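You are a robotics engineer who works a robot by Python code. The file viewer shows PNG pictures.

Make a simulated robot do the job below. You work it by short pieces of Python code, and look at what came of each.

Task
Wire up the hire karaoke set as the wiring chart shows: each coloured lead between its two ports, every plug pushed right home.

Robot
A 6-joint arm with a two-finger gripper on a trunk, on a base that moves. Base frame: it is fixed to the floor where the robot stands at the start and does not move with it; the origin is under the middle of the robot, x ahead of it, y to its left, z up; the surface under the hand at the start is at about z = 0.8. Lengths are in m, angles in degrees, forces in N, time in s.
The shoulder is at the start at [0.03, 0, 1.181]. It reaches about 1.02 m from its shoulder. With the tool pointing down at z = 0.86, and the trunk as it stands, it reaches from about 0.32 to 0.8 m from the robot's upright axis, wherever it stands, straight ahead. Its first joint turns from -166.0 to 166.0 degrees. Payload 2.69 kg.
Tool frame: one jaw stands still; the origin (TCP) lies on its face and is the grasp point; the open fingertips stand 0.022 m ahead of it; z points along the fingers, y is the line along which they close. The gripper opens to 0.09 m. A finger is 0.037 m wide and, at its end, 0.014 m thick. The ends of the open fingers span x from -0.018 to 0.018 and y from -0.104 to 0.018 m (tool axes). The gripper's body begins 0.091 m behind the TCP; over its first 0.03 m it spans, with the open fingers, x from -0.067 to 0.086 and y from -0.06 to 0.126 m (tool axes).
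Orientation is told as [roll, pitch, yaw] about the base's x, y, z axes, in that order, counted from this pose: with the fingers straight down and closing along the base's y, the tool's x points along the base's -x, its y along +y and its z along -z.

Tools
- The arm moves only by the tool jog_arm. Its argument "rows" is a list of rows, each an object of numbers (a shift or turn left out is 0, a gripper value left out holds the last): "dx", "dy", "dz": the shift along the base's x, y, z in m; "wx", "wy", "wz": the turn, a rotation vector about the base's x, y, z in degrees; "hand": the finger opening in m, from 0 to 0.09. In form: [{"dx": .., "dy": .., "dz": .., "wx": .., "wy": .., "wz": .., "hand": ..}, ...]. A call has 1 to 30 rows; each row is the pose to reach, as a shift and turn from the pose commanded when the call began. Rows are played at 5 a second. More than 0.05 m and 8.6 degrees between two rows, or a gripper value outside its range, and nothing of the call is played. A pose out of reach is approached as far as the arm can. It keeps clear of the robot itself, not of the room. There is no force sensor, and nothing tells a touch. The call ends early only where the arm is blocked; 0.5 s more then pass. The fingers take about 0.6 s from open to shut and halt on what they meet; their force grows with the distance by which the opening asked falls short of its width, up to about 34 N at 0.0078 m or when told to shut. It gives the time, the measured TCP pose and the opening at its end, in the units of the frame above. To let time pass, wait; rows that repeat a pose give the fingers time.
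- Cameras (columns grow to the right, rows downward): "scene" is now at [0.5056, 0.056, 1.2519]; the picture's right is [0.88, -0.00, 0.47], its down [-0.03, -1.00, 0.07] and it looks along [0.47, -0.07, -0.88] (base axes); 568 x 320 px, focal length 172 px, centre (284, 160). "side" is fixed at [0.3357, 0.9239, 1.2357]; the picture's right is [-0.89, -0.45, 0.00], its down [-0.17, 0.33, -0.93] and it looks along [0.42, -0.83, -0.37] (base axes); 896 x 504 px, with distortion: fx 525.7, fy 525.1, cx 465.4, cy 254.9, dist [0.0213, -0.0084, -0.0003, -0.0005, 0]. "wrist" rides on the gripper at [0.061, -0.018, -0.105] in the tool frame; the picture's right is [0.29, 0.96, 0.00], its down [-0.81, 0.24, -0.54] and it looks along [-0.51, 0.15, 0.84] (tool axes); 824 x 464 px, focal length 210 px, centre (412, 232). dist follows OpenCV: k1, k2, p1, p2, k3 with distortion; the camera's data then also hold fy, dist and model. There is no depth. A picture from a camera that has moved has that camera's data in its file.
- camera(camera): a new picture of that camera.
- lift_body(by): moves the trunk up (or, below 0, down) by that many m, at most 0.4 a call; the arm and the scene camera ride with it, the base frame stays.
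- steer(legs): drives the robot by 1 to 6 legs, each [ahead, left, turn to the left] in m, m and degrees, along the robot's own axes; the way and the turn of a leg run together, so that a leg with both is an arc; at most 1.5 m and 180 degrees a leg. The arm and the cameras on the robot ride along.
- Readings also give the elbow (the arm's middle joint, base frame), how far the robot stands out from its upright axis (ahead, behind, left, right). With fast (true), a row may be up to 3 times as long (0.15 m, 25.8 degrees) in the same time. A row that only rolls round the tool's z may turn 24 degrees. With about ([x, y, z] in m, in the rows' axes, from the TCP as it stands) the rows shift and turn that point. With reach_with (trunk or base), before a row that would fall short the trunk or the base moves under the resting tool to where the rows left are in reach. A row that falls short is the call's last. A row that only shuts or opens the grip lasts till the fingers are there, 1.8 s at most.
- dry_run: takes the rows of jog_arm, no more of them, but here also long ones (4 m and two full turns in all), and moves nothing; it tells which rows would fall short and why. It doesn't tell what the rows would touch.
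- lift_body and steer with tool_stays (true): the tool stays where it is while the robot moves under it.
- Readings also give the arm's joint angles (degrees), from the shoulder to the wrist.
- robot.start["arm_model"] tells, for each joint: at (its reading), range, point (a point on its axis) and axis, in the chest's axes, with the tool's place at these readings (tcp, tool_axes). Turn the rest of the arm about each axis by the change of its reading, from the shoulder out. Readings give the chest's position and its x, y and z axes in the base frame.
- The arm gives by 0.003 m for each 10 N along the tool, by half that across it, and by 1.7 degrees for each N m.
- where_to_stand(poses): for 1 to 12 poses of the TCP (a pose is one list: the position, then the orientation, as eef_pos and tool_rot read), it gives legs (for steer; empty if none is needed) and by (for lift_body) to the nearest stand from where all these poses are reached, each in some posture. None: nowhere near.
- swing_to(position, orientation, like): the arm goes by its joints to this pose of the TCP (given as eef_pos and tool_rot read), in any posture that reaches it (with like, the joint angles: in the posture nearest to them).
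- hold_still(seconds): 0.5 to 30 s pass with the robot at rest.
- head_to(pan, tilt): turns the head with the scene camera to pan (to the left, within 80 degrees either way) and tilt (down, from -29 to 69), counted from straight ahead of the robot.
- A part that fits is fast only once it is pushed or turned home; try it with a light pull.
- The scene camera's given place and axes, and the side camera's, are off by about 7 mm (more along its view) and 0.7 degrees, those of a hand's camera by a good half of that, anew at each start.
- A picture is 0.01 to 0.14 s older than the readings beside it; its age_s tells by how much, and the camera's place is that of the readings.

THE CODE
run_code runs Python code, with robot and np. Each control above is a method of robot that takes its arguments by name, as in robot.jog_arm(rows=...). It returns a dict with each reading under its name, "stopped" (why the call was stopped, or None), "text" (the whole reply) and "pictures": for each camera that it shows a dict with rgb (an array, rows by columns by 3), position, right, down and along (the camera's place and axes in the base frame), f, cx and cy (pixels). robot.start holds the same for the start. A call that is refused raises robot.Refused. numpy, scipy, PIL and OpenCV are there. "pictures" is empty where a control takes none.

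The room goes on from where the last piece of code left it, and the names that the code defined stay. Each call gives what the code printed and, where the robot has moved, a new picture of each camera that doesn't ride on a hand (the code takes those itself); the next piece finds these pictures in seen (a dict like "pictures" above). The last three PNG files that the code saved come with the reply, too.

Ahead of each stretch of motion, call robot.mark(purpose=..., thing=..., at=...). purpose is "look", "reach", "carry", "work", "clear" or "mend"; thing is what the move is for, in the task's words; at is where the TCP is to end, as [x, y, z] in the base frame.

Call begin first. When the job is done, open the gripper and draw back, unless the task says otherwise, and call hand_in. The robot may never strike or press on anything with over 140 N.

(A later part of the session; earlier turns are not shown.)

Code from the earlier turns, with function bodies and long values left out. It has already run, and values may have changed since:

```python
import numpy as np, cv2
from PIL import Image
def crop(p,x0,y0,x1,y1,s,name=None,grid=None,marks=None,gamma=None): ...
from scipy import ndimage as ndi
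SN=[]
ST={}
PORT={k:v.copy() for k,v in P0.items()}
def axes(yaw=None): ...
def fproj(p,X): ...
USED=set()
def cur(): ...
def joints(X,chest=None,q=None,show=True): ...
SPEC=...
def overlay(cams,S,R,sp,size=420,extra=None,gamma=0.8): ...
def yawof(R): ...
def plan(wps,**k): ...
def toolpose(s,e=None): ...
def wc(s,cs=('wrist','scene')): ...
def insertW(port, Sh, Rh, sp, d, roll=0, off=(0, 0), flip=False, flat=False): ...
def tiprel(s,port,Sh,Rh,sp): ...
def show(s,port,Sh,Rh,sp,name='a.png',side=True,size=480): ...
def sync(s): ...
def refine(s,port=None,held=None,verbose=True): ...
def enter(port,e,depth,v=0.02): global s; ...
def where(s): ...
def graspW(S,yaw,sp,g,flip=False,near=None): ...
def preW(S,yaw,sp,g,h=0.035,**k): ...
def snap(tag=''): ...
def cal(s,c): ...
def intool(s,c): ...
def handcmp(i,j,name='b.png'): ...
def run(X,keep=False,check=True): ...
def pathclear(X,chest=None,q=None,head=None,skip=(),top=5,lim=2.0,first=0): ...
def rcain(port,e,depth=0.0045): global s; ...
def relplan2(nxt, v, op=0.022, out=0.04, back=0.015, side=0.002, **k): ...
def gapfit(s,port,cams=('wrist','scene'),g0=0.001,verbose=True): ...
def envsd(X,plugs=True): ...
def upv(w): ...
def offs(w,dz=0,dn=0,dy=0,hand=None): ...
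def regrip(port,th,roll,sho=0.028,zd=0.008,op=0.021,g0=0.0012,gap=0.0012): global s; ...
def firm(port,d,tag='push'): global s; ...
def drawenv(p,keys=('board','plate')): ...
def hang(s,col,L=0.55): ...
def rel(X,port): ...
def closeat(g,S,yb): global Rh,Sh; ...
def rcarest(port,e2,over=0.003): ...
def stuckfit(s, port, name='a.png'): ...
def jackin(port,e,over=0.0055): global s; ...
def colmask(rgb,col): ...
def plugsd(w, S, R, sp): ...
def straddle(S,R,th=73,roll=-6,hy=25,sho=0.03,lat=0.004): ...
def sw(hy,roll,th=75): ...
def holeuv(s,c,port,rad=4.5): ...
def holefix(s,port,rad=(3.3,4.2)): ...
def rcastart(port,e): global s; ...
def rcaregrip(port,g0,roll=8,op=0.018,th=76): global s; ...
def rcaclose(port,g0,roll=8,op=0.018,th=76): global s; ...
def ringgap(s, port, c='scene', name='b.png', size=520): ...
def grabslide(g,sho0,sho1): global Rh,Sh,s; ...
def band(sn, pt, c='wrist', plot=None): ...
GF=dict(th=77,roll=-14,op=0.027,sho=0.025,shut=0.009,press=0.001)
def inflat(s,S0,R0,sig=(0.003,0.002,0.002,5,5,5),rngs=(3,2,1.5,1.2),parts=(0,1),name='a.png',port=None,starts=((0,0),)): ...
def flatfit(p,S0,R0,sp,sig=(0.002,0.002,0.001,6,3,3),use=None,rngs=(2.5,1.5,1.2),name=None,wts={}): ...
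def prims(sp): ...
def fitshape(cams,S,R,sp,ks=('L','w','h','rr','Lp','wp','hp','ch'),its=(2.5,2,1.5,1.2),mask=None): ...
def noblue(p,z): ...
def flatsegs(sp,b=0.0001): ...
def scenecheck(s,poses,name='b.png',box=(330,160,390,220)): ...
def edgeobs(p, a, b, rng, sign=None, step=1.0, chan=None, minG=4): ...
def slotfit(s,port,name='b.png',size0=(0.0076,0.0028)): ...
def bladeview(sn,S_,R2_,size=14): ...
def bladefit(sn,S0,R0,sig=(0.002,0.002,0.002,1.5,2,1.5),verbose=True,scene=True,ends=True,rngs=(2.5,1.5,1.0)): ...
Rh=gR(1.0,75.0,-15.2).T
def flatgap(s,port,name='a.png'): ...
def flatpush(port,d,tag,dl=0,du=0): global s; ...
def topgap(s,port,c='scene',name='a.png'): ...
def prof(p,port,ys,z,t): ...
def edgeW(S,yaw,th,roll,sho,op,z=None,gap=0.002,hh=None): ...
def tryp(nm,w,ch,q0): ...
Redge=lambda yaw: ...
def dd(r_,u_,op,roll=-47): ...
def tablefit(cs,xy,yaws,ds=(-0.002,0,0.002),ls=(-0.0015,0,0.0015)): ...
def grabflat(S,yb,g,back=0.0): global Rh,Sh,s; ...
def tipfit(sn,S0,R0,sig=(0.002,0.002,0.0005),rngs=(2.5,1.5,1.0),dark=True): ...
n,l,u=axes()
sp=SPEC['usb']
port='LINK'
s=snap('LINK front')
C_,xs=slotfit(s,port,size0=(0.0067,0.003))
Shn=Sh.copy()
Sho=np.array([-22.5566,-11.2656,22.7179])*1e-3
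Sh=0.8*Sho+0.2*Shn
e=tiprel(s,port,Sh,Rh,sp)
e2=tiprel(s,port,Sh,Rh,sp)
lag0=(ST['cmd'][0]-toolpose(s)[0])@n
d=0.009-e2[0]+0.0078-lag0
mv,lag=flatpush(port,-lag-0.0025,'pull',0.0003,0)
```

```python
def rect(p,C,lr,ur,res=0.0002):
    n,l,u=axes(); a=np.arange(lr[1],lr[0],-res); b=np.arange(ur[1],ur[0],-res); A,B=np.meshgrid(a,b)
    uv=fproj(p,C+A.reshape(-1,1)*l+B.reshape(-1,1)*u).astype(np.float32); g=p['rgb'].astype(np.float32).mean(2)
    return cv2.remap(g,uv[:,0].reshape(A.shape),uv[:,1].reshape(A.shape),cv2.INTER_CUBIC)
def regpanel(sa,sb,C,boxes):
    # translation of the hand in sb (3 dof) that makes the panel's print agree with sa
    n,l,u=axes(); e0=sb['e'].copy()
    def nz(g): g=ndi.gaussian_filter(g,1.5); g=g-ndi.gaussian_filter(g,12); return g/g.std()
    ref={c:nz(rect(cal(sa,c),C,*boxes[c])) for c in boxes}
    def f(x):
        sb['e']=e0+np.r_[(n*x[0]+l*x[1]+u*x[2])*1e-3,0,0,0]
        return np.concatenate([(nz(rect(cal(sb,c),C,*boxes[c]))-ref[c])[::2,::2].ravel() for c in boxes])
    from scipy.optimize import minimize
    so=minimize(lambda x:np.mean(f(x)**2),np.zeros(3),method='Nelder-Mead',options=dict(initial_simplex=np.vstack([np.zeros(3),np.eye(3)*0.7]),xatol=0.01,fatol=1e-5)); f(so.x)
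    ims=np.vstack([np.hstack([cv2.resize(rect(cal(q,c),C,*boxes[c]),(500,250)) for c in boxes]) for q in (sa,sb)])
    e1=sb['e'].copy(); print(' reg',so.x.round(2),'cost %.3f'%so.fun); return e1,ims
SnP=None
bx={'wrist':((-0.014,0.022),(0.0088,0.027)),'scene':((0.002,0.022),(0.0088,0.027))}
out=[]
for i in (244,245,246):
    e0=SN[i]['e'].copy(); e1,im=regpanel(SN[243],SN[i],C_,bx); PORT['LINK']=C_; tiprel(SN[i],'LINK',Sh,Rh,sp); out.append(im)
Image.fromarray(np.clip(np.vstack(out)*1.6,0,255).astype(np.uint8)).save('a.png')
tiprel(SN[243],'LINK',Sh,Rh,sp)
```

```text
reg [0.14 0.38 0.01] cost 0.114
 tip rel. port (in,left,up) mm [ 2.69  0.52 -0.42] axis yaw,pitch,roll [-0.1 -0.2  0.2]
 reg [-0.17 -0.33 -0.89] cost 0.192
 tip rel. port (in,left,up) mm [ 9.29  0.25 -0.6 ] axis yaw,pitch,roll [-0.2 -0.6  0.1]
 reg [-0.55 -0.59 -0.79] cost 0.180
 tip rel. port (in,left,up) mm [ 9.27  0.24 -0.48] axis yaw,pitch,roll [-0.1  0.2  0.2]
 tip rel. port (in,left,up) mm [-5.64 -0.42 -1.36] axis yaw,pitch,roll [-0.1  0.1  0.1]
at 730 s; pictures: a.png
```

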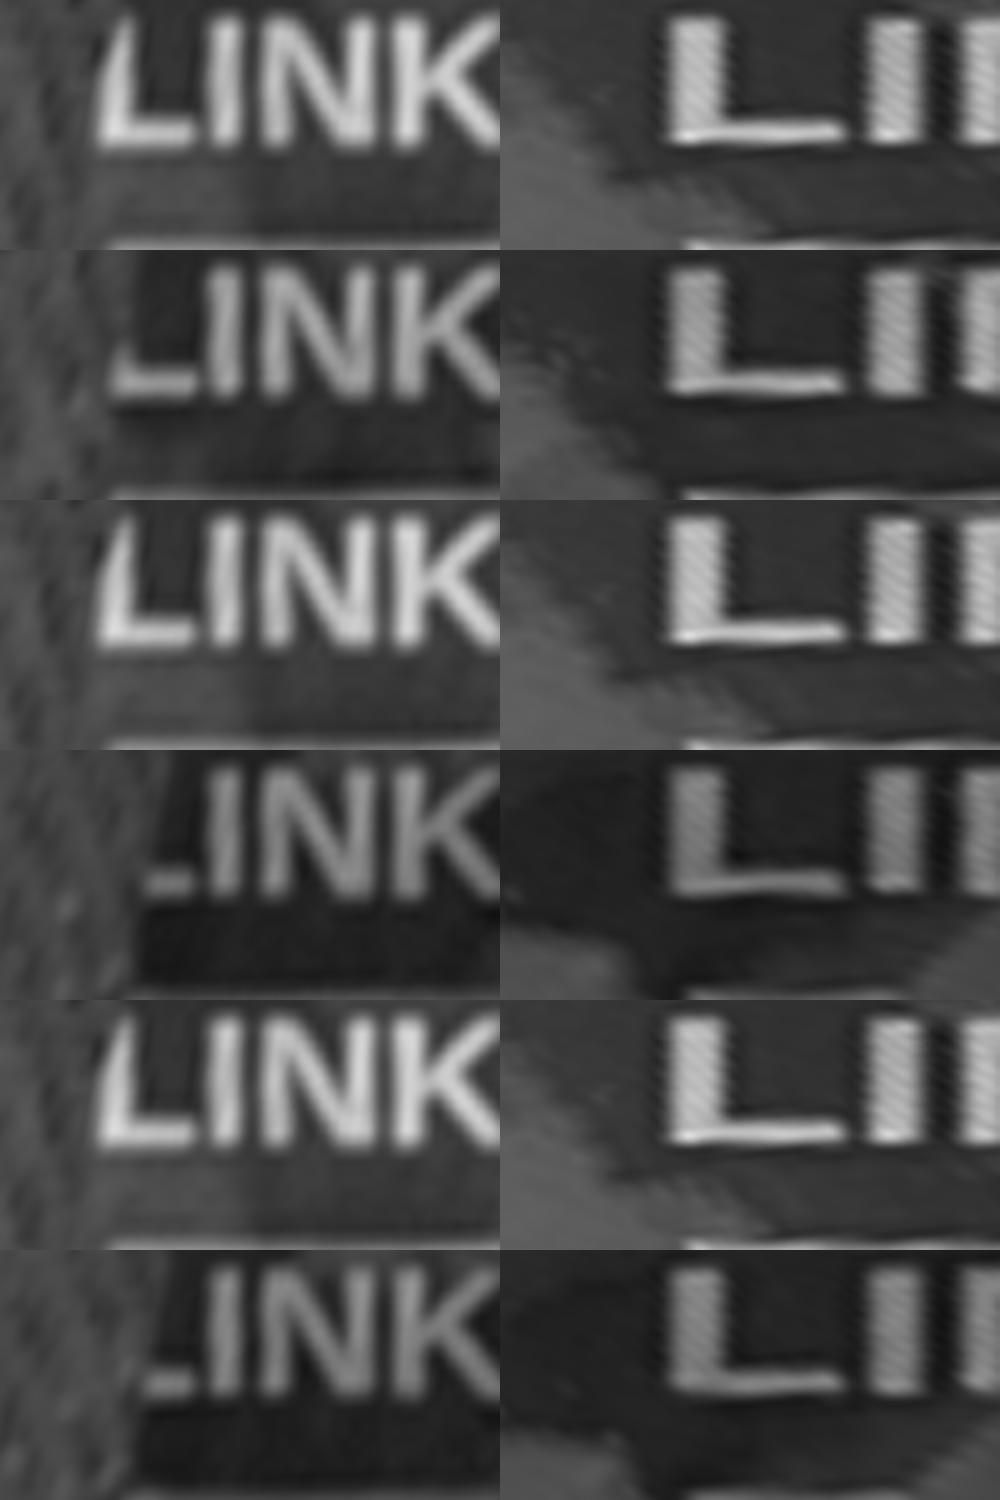

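```python
USED.add('LINK'); s=SN[-1]
sp=SPEC['hdmi']; p=cal(s,'side')
Sy,Ry=tablefit([p,cal(SN[241],'wrist')],(0.593,0.58),[80,88,96]); print(Sy,yawof(Ry))
Image.fromarray(overlay([p,cal(SN[241],'wrist')],Sy,Ry,sp,600)).save('a.png')
yb=yawof(Ry); PRE=preW(Sy,yb,sp,GF,h=0.035,near=0); print(PRE.round(3))
M1=PRE.copy(); M1[:3]=[0.80,0.62,0.905]; M1[3]=22
X=relplan2([M1,PRE],[0.2,0.2],op=0.027,out=0.032,back=0.012,side=0.002,w=55,ta=0.4)
print(X.round(3)); print(pathclear(X,first=4))
A_,G_,_=graspW(Sy,yb,sp,GF,near=0); print(joints(np.vstack([X,[G_]]))[0])
```

```text
[(13.4, [0.5932, 0.5796, 0.8058], np.float64(95.7)), (13.4, [0.5932, 0.5796, 0.8058], np.float64(95.7)), (13.4, [0.5932, 0.5796, 0.8058], np.float64(95.7))]
[0.5932 0.5796 0.8058] 95.71185484985884
[  0.597   0.552   0.862  95.712  75.    -14.      0.027]
[[  0.933   0.654   0.854  -5.679  74.799 -13.829   0.027]
 [  0.933   0.655   0.854  -5.679  74.799 -13.829   0.027]
 [  0.933   0.654   0.857  -5.679  74.799 -13.829   0.027]
 [  0.93    0.653   0.867  -5.679  74.799 -13.829   0.027]
 [  0.916   0.649   0.881  -3.882  74.812 -13.84    0.027]
 [  0.886   0.642   0.891   2.228  74.856 -13.878   0.027]
 [  0.848   0.632   0.897  10.927  74.919 -13.932   0.027]
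 [  0.811   0.623   0.902  19.946  74.974 -13.978   0.027]
 [  0.778   0.613   0.9    30.02   74.999 -13.999   0.027]
 [  0.748   0.603   0.894  40.902  75.    -14.      0.027]
 [  0.718   0.593   0.888  51.824  75.    -14.      0.027]
 [  0.688   0.583   0.881  62.747  75.    -14.      0.027]
 [  0.658   0.573   0.875  73.669  75.    -14.      0.027]
 [  0.628   0.563   0.868  84.592  75.    -14.      0.027]
 [  0.605   0.555   0.864  92.863  75.    -14.      0.027]
 [  0.597   0.552   0.862  95.712  75.    -14.      0.027]]
rows 16 ok True qmin [ -11.   33.   80.   17.   28. -111.] qmax [ -2.  53. 126.  37.  39.   6.] step [ 1.  4.  7.  6.  2. 15.] end [  -2.   33.  126.   23.   39. -111.] err 0.0
 clear [(17.4, 'fix', 'LINK', 4), (22.4, 'fix', 'pad', 4), (24.6, 'mov', 'pad', 4), (25.0, 'teal', 'pad', 4), (25.2, 'mov', 'LINK', 4)]
True
rows 17 ok True qmin [ -11.   33.   80.   17.   28. -115.] qmax [ -2.  53. 127.  37.  39.   6.] step [ 1.  5.  7.  6.  5. 15.] end [  -2.   37.  127.   27.   33. -115.] err 0.0
True
at 730 s; pictures: a.png
```

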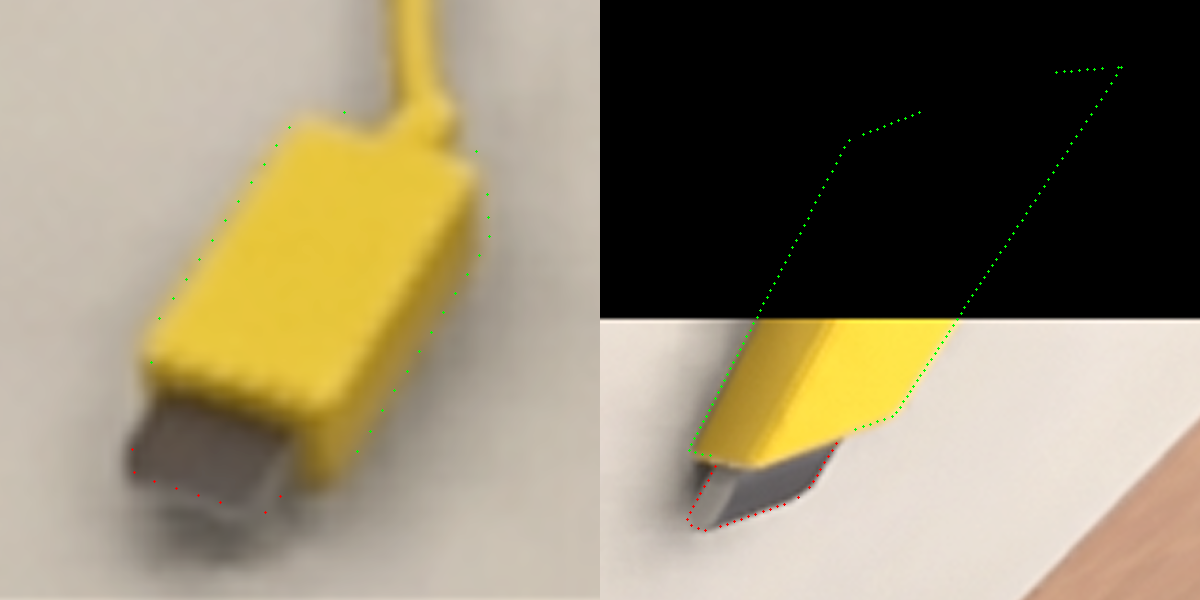

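```python
robot.mark(purpose='reach',thing='second plug of the yellow lead',at=list(map(float,PRE[:3])))
run(X,keep=True); s=snap('yellow B pre'); refine(s); where(s)
cs=wc(s)+[cal(s,'side')]
Sy,Ry=tablefit(cs,Sy[:2],[90,95,100]); print(Sy,yawof(Ry))
Image.fromarray(overlay(cs,Sy,Ry,sp,520)).save('a.png'); Image.fromarray(cal(s,'wrist')['rgb']).save('b.png')
```

```text
t 734.0 P [0.5963, 0.5528, 0.8615] err(n,l,u) mm [-0.9  0.4 -0.4] ang err [0.  0.1 0.3] w 0.0274 q [  -2.   32.  126.   24.   38. -112.] chest z 1.0981
 rings  e [0. 0. 0.] [0. 0. 0.] dport [0. 0. 0.]
 tool [0.5971 0.5521 0.8616] cmd [0.5971 0.5523 0.8619] par [ 95.7  75.  -13.8] w 0.0274
[(19.0, [0.593, 0.5814, 0.8056], np.float64(96.0)), (19.0, [0.593, 0.5814, 0.8056], np.float64(96.0)), (19.0, [0.593, 0.5814, 0.8056], np.float64(96.0))]
[0.593  0.5814 0.8056] 95.97480403647751
at 734 s; pictures: scene, side, a.png, b.png
```

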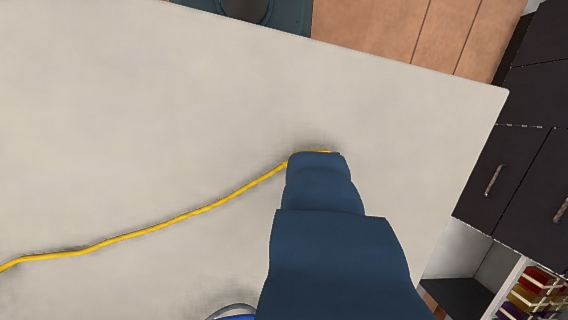

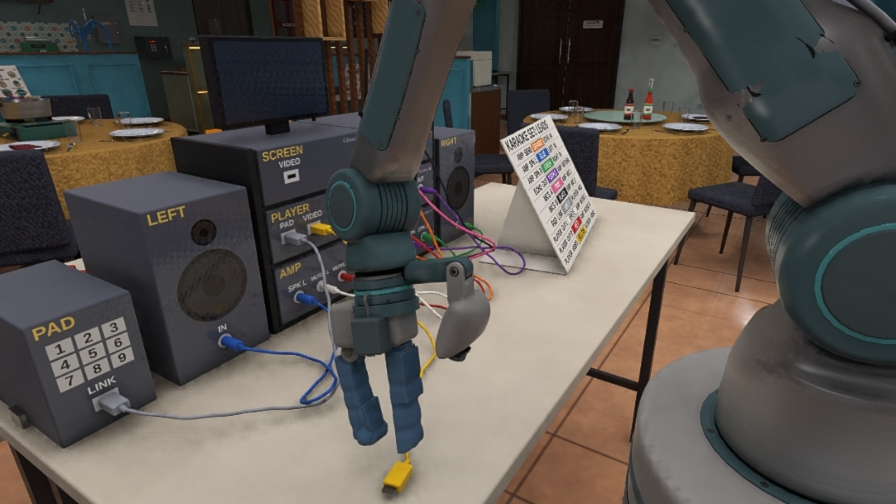

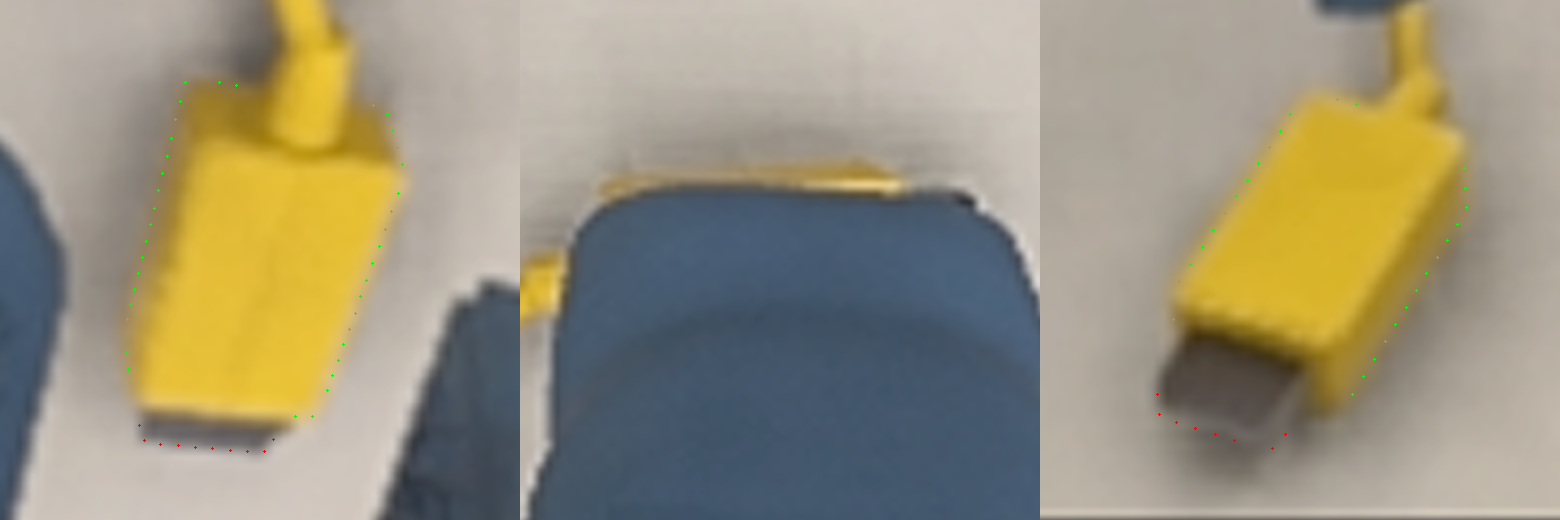

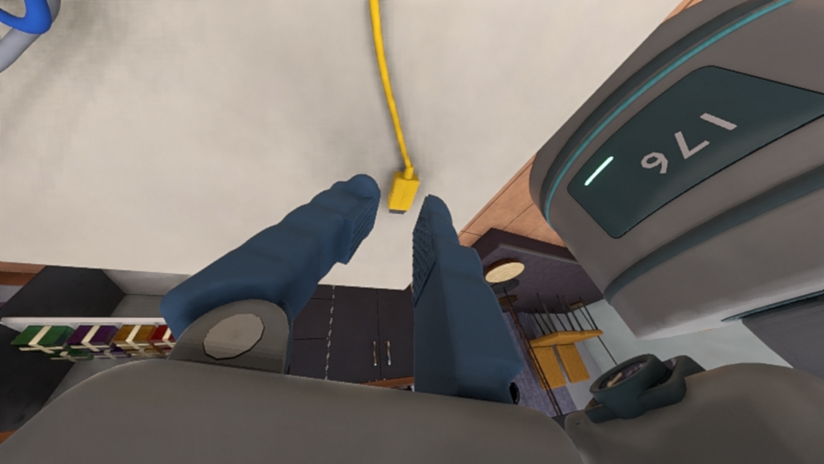

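```python
yb=yawof(Ry); A_,G_,_=graspW(Sy,yb,sp,GF,near=ST['yaw'])
robot.mark(purpose='reach',thing='second plug of the yellow lead',at=list(map(float,G_[:3])))
grabflat(Sy,yb,GF)
Sh=tipfit(s,Sh,Rh); print(Sh*1000)
show(s,None,Sh,Rh,sp,'b.png'); Image.fromarray(bladeview(s,Sh,Rh)).save('a.png')
```

```text
rows 11 ok True qmin [  -2.   32.  125.   24.   34. -115.] qmax [  -2.   38.  126.   26.   38. -112.] step [0. 1. 1. 1. 1. 1.] end [  -2.   38.  126.   26.   34. -115.] err 0.0
 clear [(229.2, 'body', 'LIN', 6), (232.5, 'cam', 'PPAD', 0), (238.6, 'body', 'PPAD', 0), (238.6, 'mov', 'LIN', 5), (243.1, 'j5', 'PPAD', 6)]
t 736.8 P [0.5887, 0.554, 0.8243] err(n,l,u) mm [-0.1  0.7  0.2] ang err [-0.1  0.2 -0.1] w 0.0184 q [  -3.   37.  127.   26.   34. -115.] chest z 1.0981
 tool [0.5885 0.554  0.8252] cmd [0.5888 0.5533 0.8241] par [ 96.   75.  -14.2] w 0.0184
 nominal [-21.5 -10.6  23.3] [  0.   75.  -14.2]
 tipfit d [ 0.28 -0.79 -0.37] {'ends': (16, -0.17), 'stip': (7, 0.01), 'stop': (2, 0.15), 'tip': (13, -0.01)} tip [-31.26 -11.46  26.13]
[-21.6948 -11.4574  23.5801]
at 737 s; pictures: scene, side, b.png, a.png
```

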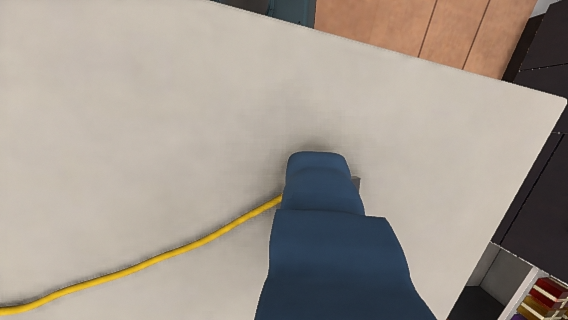

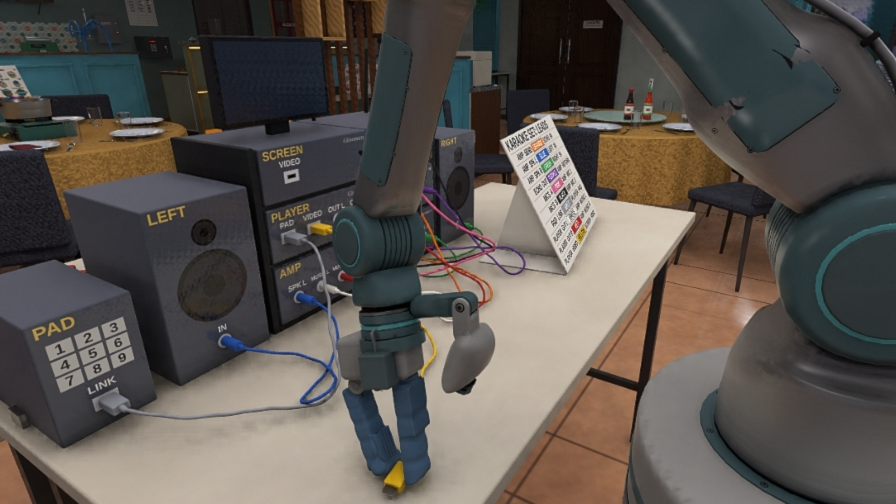

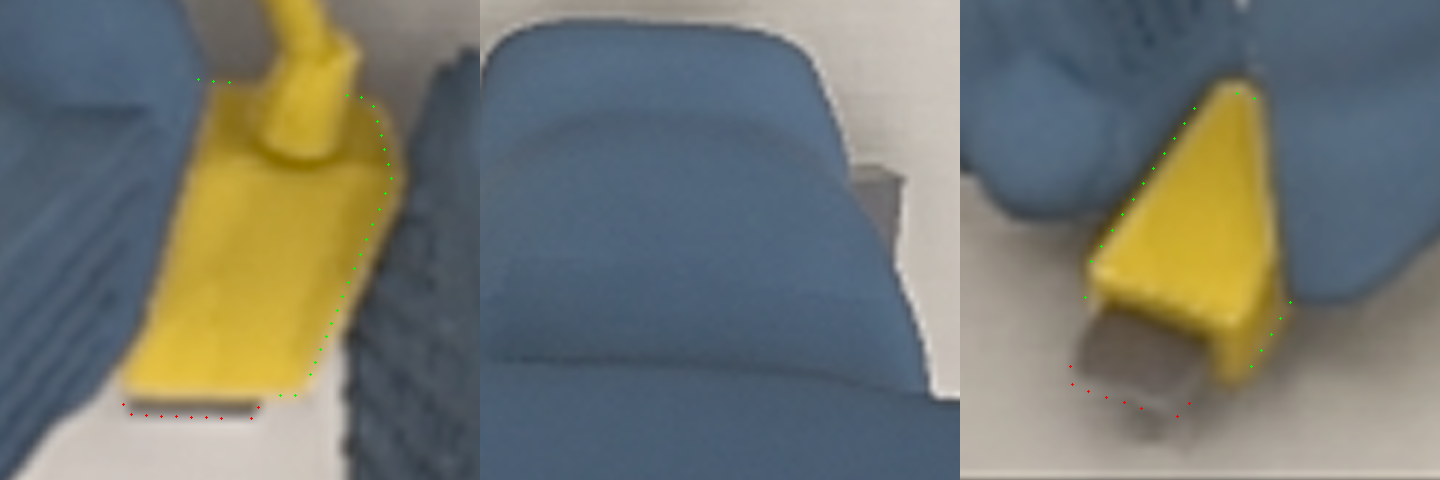

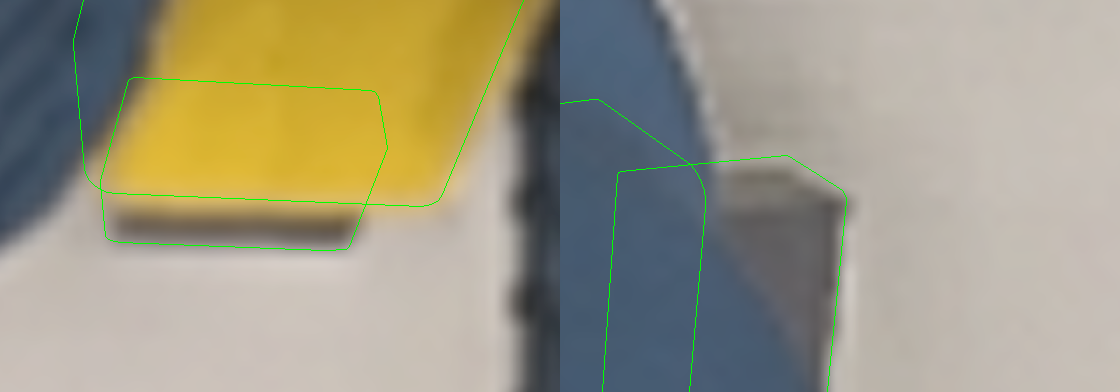

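```python
idx=[i for i,q in enumerate(SN) if q['tag'] in('flat held',) or 'PVID' in q['tag']]; print([(i,SN[i]['tag']) for i in idx])
fh=[i for i in idx if SN[i]['tag']=='flat held']
ims=[]
for i in fh:
    sn=SN[i]; ims.append(np.vstack([crop(intool(sn,'wrist'),376,226,416,254,11,gamma=0.8),crop(intool(sn,'scene'),340,164,380,192,11,gamma=0.8)]))
Image.fromarray(np.hstack(ims[-4:])).save('a.png')
port='SVID'
I1=insertW(port,Sh,Rh,sp,-0.05,flat=True); I2=insertW(port,Sh,Rh,sp,-0.007,flat=True); IH=insertW(port,Sh,Rh,sp,0.0095,flat=True)
print(I1.round(4),I2.round(4))
sync(s); c=cur()[0]; L1=c.copy(); L1[2]+=0.035; L1[3]-=3
M=I1.copy(); M[:3]=[0.72,0.40,1.02]; M[3]=22
X=plan([L1,M,I1,I2],v=[0.1,0.22,0.2,0.07],w=55,ta=0.4); X[:,6]=0.008
print(X.round(3)); print(pathclear(X,first=2,skip=())); print(pathclear(np.vstack([X,[np.r_[IH[:6],0.018]]]),first=len(X)))
```

```text
[(217, 'PVID pre'), (218, 'PVID in'), (219, 'PVID home'), (220, 'PVID push2'), (221, 'PVID push3'), (222, 'PVID pull'), (223, 'PVID after'), (242, 'flat held'), (248, 'flat held')]
[  0.8452   0.346    1.0685  -5.4212  75.0496 -14.1871      nan] [  0.888    0.3419   1.0685  -5.4212  75.0496 -14.1871      nan]
[[  0.588   0.554   0.83   95.588  75.05  -14.187   0.008]
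 [  0.589   0.554   0.845  94.235  75.05  -14.187   0.008]
 [  0.596   0.545   0.866  89.259  75.05  -14.187   0.008]
 [  0.613   0.525   0.89   79.791  75.05  -14.187   0.008]
 [  0.633   0.502   0.915  68.859  75.05  -14.187   0.008]
 [  0.653   0.478   0.939  57.928  75.05  -14.187   0.008]
 [  0.674   0.454   0.964  46.997  75.05  -14.187   0.008]
 [  0.694   0.431   0.988  36.066  75.05  -14.187   0.008]
 [  0.716   0.408   1.011  25.572  75.05  -14.187   0.008]
 [  0.745   0.39    1.029  16.702  75.05  -14.187   0.008]
 [  0.779   0.375   1.043   9.098  75.05  -14.187   0.008]
 [  0.813   0.36    1.056   1.581  75.05  -14.187   0.008]
 [  0.842   0.349   1.066  -3.787  75.05  -14.187   0.008]
 [  0.86    0.345   1.068  -5.421  75.05  -14.187   0.008]
 [  0.874   0.343   1.068  -5.421  75.05  -14.187   0.008]
 [  0.884   0.342   1.068  -5.421  75.05  -14.187   0.008]
 [  0.888   0.342   1.068  -5.421  75.05  -14.187   0.008]]
rows 17 ok True qmin [  -3.   21.   80.   20.   34. -115.] qmax [ 19.  37. 127.  28.  55. -20.] step [ 4.  3.  6.  2.  2. 10.] end [ 18.  35.  80.  20.  55. -20.] err 0.0
 clear [(21.6, 'fix', 'stack', 16), (25.5, 'mov', 'stack', 16), (42.7, 'fix', 'table', 2), (43.3, 'mov', 'table', 2), (59.7, 'fix', 'spkL', 16)]
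True
rows 18 ok True qmin [  -3.   21.   76.   20.   34. -115.] qmax [ 19.  37. 127.  28.  57. -19.] step [ 4.  3.  6.  2.  2. 10.] end [ 18.  37.  76.  20.  57. -19.] err 0.0
 clear [(5.1, 'fix', 'stack', 17), (8.7, 'mov', 'stack', 17), (55.4, 'fix', 'spkL', 17), (57.5, 'body', 'stack', 17), (57.6, 'teal', 'mon', 17)]
True
at 737 s; pictures: a.png
```

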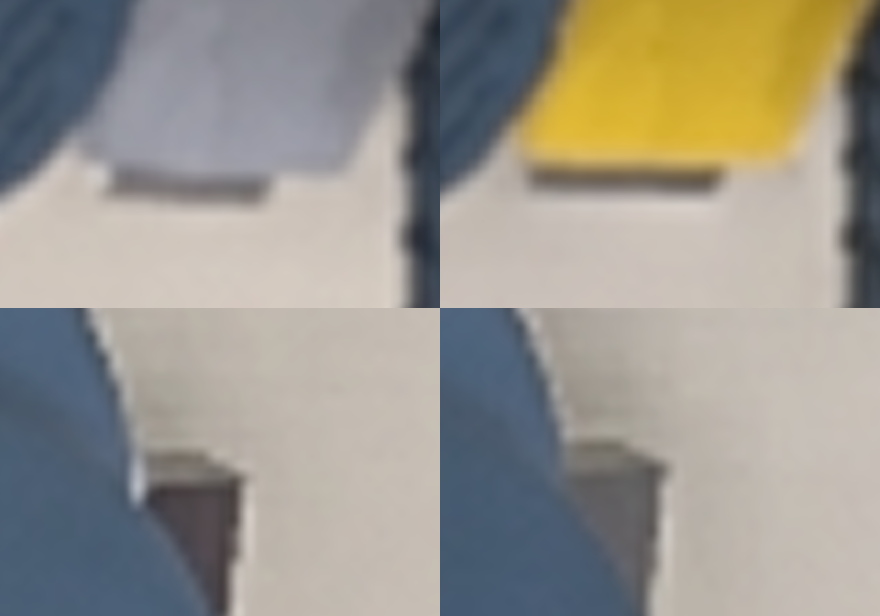

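```python
robot.mark(purpose='carry',thing='second plug of the yellow lead to SCREEN VIDEO',at=list(map(float,I2[:3])))
run(X,keep=True); s=snap('SVID front')
refine(s,port,(Sh,Rh,sp)); where(s)
C_,xs=slotfit(s,port,size0=(0.0076,0.0028)); PORT[port]=C_
e=tiprel(s,port,Sh,Rh,sp)
Image.fromarray(np.vstack([bladeview(SN[248],Sh,Rh),bladeview(s,Sh,Rh)])).save('a.png'); show(s,port,Sh,Rh,sp,'c.png')
```

```text
t 741.1 P [0.8869, 0.3403, 1.068] err(n,l,u) mm [-1.  -1.7 -0.5] ang err [-0.   0.4  0. ] w 0.0184 q [ 18.  34.  81.  20.  55. -20.] chest z 1.0986
 rings wSVID:21/0.08 sSVID:20/0.08 e [ 0.3  0.2 -0.4] [-0.01 -0.01  0.01] dport [-0.53 -0.35  0.82]
 tool [0.8866 0.3408 1.0683] cmd [0.888  0.3419 1.0685] par [ -5.4  75.3 -14.1] w 0.0184
 slot rel (in,left,up) mm [-0.25 -0.15 -0.18] roll 0.1 half size [7.69 2.98] n [[16, 4, 17, 4], [18, 5, 19, 5]] res 0.07
 tip rel. port (in,left,up) mm [-7.69 -0.67 -0.97] axis yaw,pitch,roll [ 0.1 -0.3 -0.1]
at 741 s; pictures: scene, side, b.png, a.png, c.png
```

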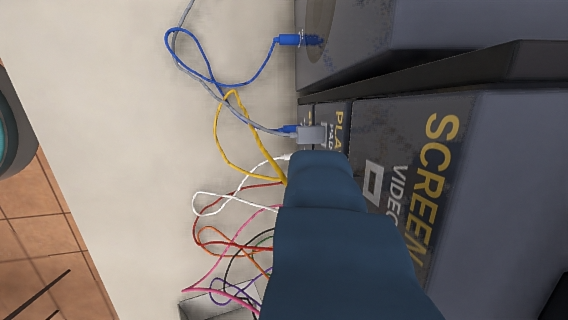

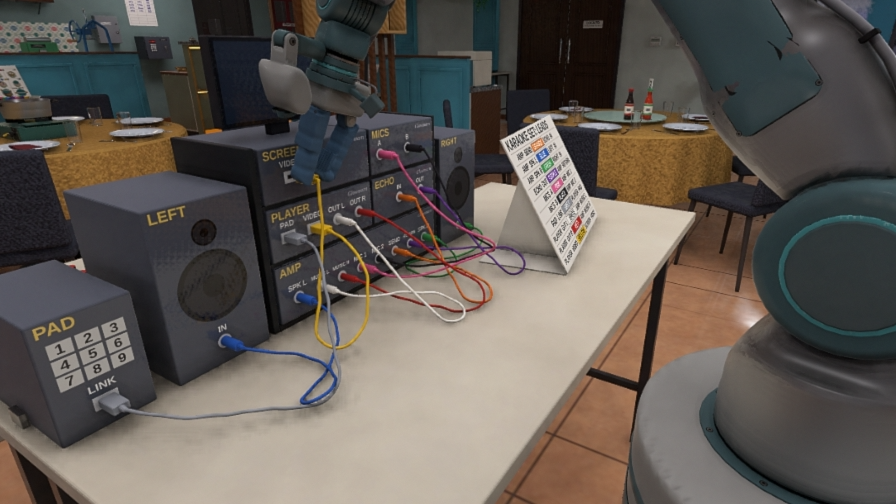

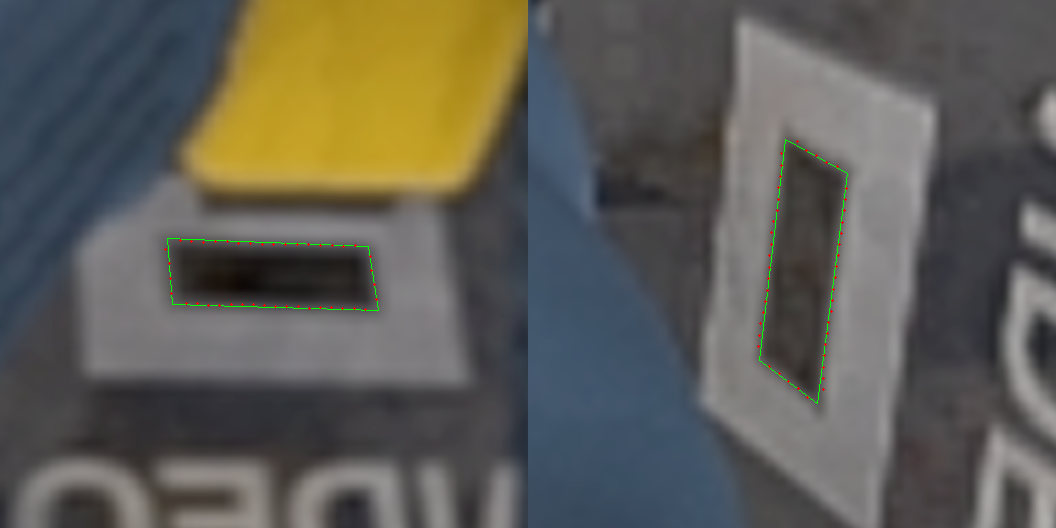

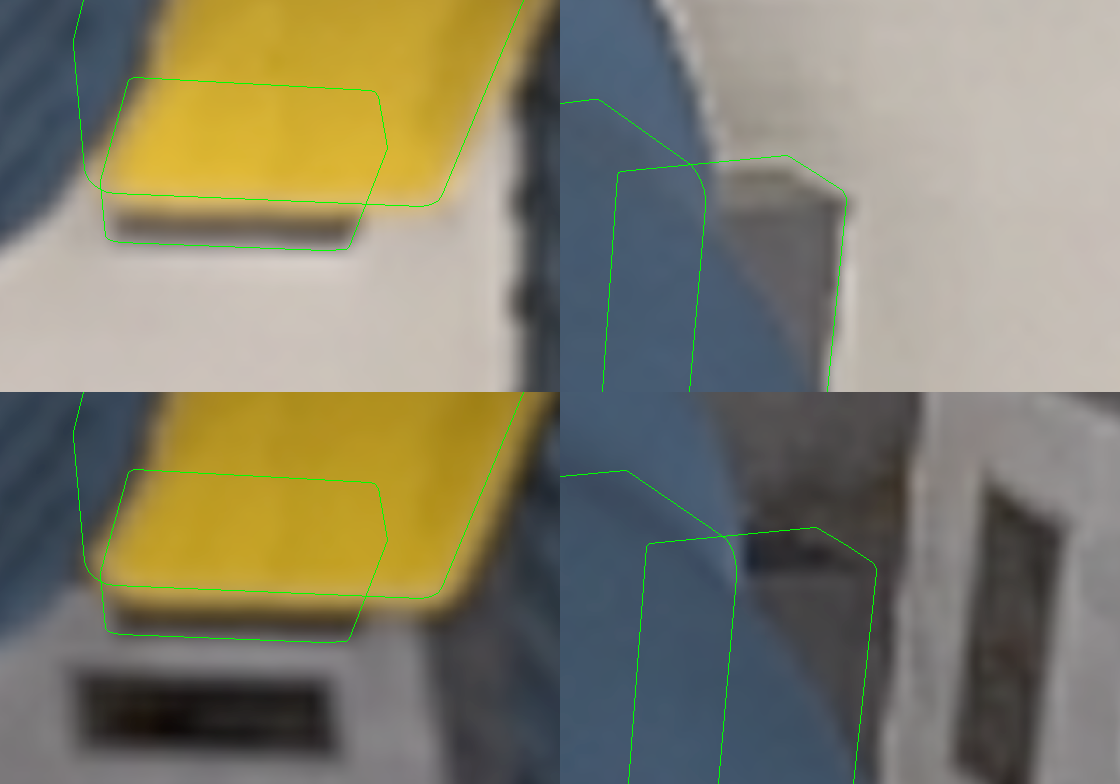

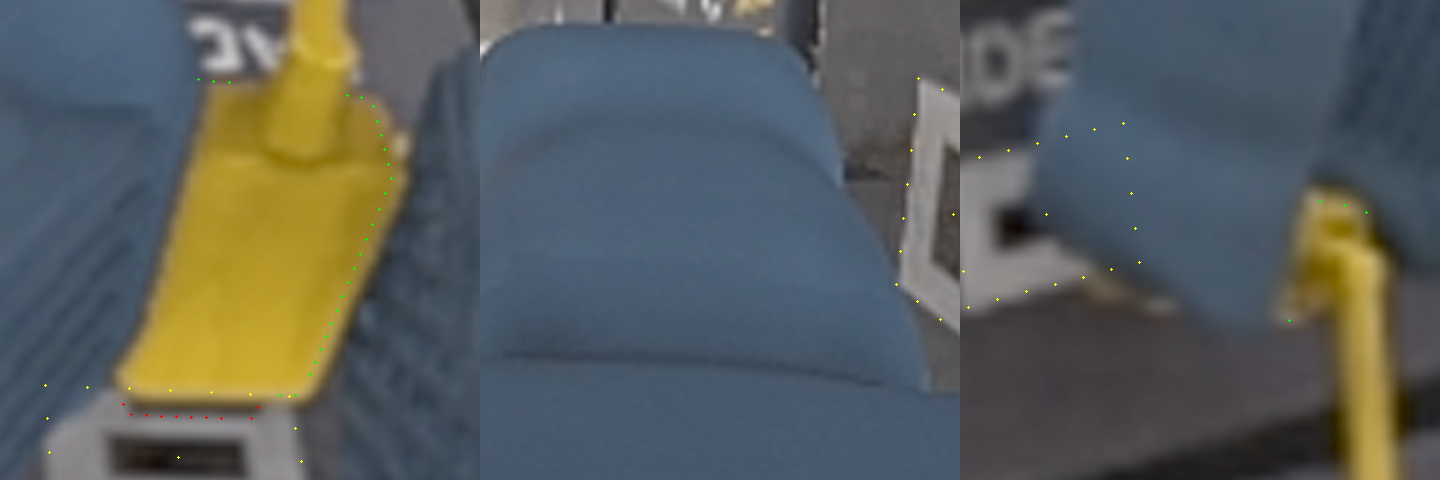

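```python
Sh=Sh+np.array([0,0.0001,0]); e=tiprel(s,port,Sh,Rh,sp); iF=len(SN)-1
robot.mark(purpose='work',thing='second plug of the yellow lead into SCREEN VIDEO',at=list(map(float,toolpose(s)[0]+n*(-e[0]+0.0055))))
e2=enter(port,e+[0,0,-0.0003],0.0055,v=0.015); PORT[port]=C_
bx={'wrist':((-0.02,0.014),(0.0088,0.027)),'scene':((0.002,0.024),(0.0088,0.027))}
e1,im=regpanel(SN[iF],s,C_,bx); e2=tiprel(s,port,Sh,Rh,sp)
print('lag',((ST['cmd'][0]-toolpose(s)[0])@np.c_[n,l,u]*1000).round(1))
handcmp(len(SN)-2,len(SN)-1); Image.fromarray(bladeview(s,Sh,Rh)).save('a.png'); Image.fromarray(np.clip(im*1.6,0,255).astype(np.uint8)).save('c.png')
```

```text
tip rel. port (in,left,up) mm [-7.69 -0.58 -0.94] axis yaw,pitch,roll [ 0.1 -0.3 -0.1]
t 742.8 P [0.8982, 0.3422, 1.0672] err(n,l,u) mm [-2.1  2.4 -2. ] ang err [-0.1  0.2  0.2] w 0.0184 q [ 18.  36.  77.  19.  57. -19.] chest z 1.0983
 tip rel. port (in,left,up) mm [ 3.74  0.66 -1.18] axis yaw,pitch,roll [ 0.  -0.6 -0.2]
 reg [-0.14 -0.48  0.3 ] cost 0.081
 tip rel. port (in,left,up) mm [ 3.62  0.66 -0.6 ] axis yaw,pitch,roll [ 0.  -0.6 -0.2]
lag [ 2.1 -1.2  0.4]
at 743 s; pictures: scene, side, b.png, a.png, c.png
```

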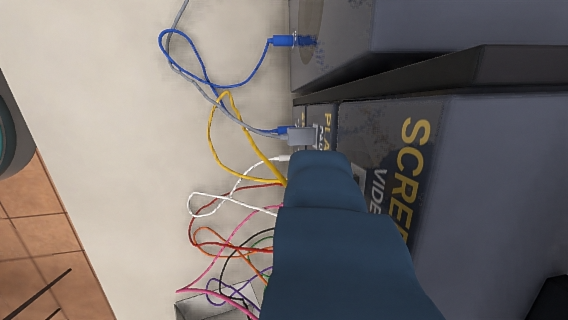

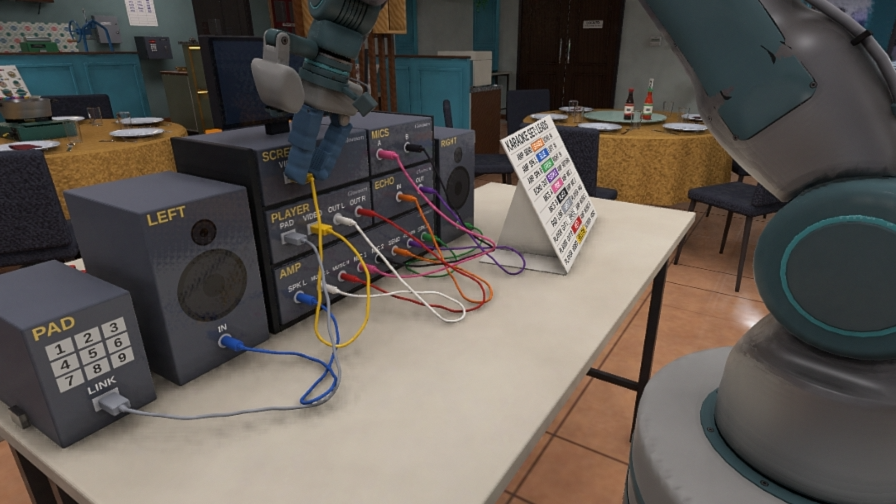

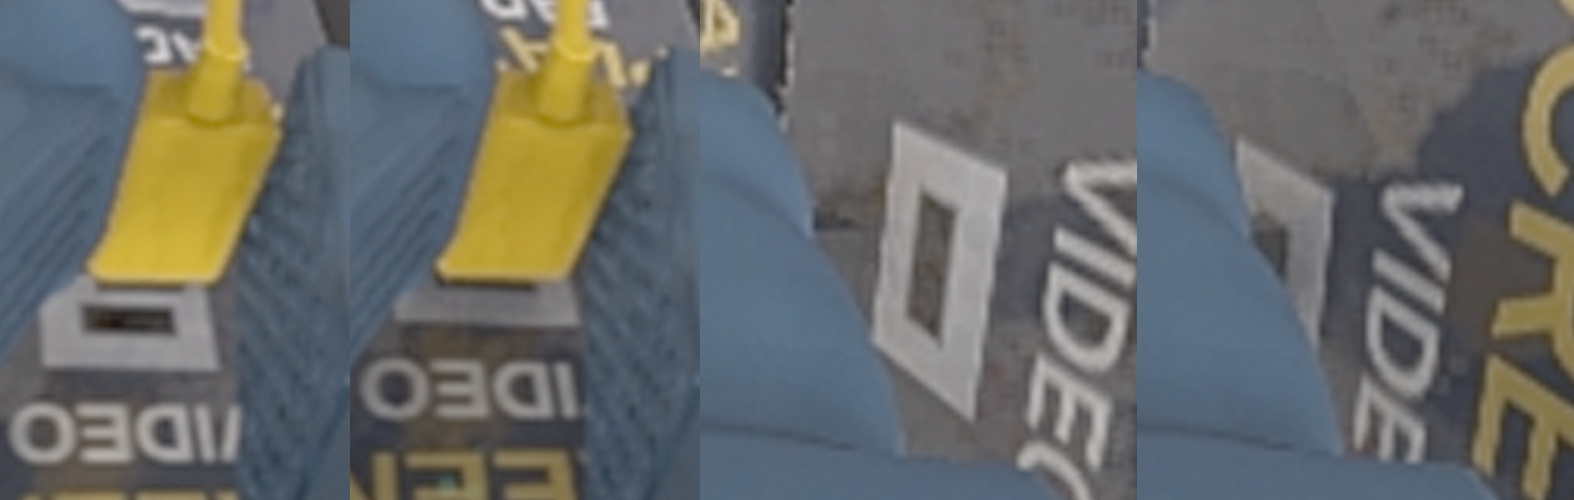

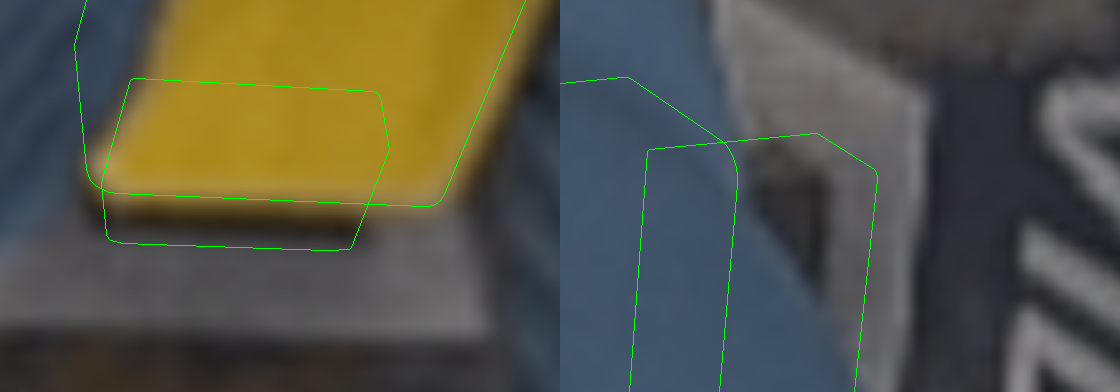

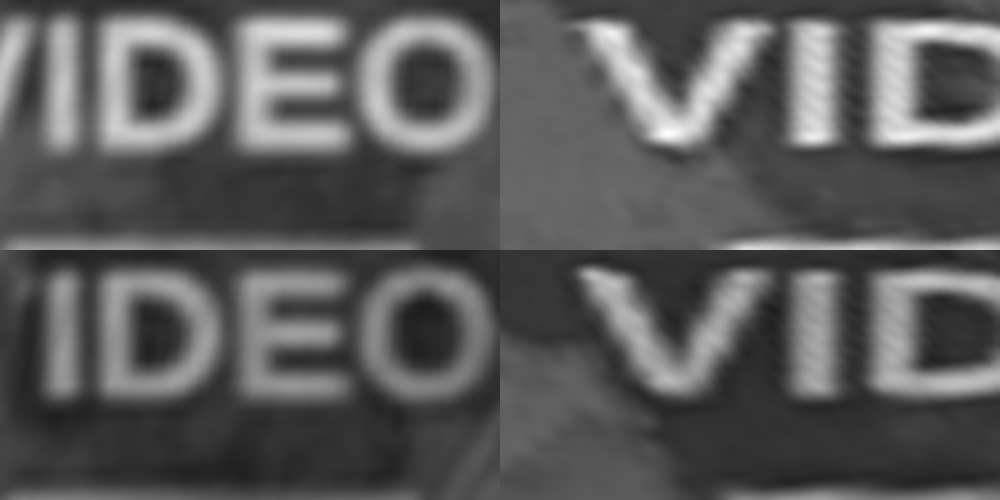

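```python
lag0=(ST['cmd'][0]-toolpose(s)[0])@n; d=0.0091-e2[0]+0.0078-lag0; print(lag0,d)
robot.mark(purpose='work',thing='second plug of the yellow lead into SCREEN VIDEO',at=list(map(float,toolpose(s)[0]+n*(0.0091-e2[0]))))
mv,lag=flatpush(port,d,'home',0.0002,0.0002)
e1,im=regpanel(SN[iF],s,C_,bx); e2=tiprel(s,port,Sh,Rh,sp); lag=(ST['cmd'][0]-toolpose(s)[0])@n; print(lag)
```

```text
0.0021268737350302815 0.011149211789941486
 body edge at 0.50, frame edge at 9.55 mm; gap about 6.91 mm
t 743.6 P [0.9031, 0.3409, 1.0696] err(n,l,u) mm [-8.3  1.4  0.2] ang err [-0.3  1.1  0. ] w 0.0184 q [ 17.  37.  74.  19.  58. -18.] chest z 1.0976
 tip rel. port (in,left,up) mm [ 9.3   0.82 -0.46] axis yaw,pitch,roll [-0.1 -1.3 -0.1]
 moved mm 5.94 cmd [ 7.3 -1.2 -0. ] 0.0184
 body edge at 4.85, frame edge at 8.95 mm; gap about 0.79 mm
 reg [ 0.5  -0.33 -0.02] cost 0.141
 tip rel. port (in,left,up) mm [ 9.8   0.49 -0.49] axis yaw,pitch,roll [-0.1 -1.3 -0.1]
0.006831810102179407
at 744 s; pictures: scene, side, a.png, b.png
```

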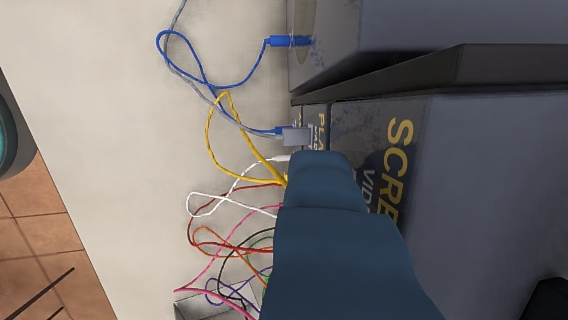

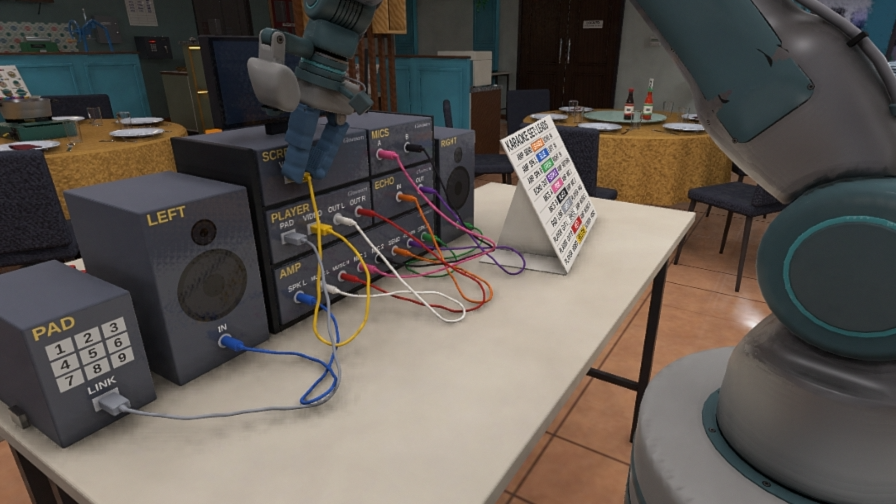

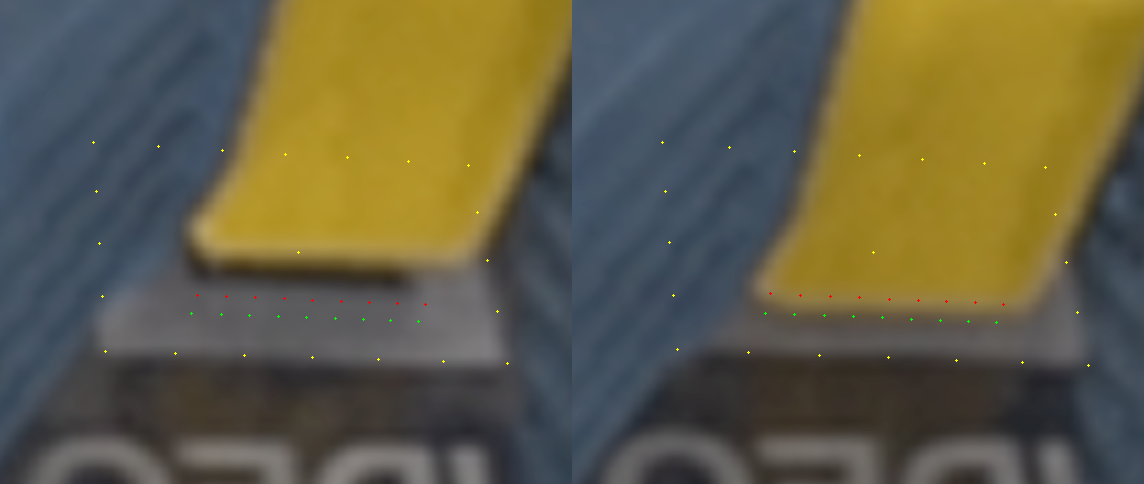

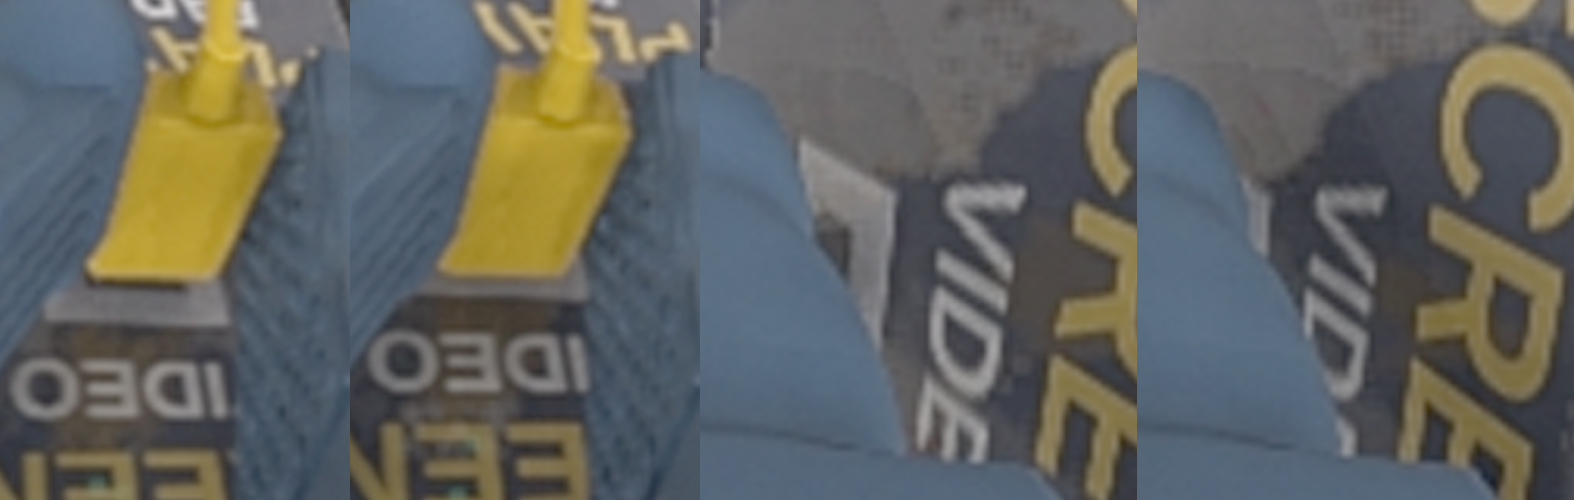

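```python
robot.mark(purpose='work',thing='yellow lead plug in SCREEN VIDEO: light pull',at=list(map(float,toolpose(s)[0])))
mv,lag=flatpush(port,-lag-0.003,'pull',0.0008,-0.0005)
e1,im=regpanel(SN[iF],s,C_,bx); e2=tiprel(s,port,Sh,Rh,sp); print((ST['cmd'][0]-toolpose(s)[0])@n)
```

```text
body edge at 5.25, frame edge at 9.30 mm; gap about 0.74 mm
t 744.6 P [0.9043, 0.3403, 1.0689] err(n,l,u) mm [ 2.8  0.1 -0. ] ang err [ 0.1 -0.3  0.3] w 0.0184 q [ 18.  36.  77.  20.  56. -19.] chest z 1.0978
 tip rel. port (in,left,up) mm [10.07  0.92 -0.01] axis yaw,pitch,roll [ 0.  -0.  -0.3]
 moved mm -0.18 cmd [-2.8 -0.5 -0.1] 0.0184
 body edge at 5.65, frame edge at 9.75 mm; gap about 0.82 mm
 reg [-0.13 -0.39 -0.27] cost 0.144
 tip rel. port (in,left,up) mm [ 9.95  0.53 -0.28] axis yaw,pitch,roll [ 0.  -0.  -0.3]
-0.0026945120167737586
at 745 s; pictures: scene, side, a.png, b.png
```

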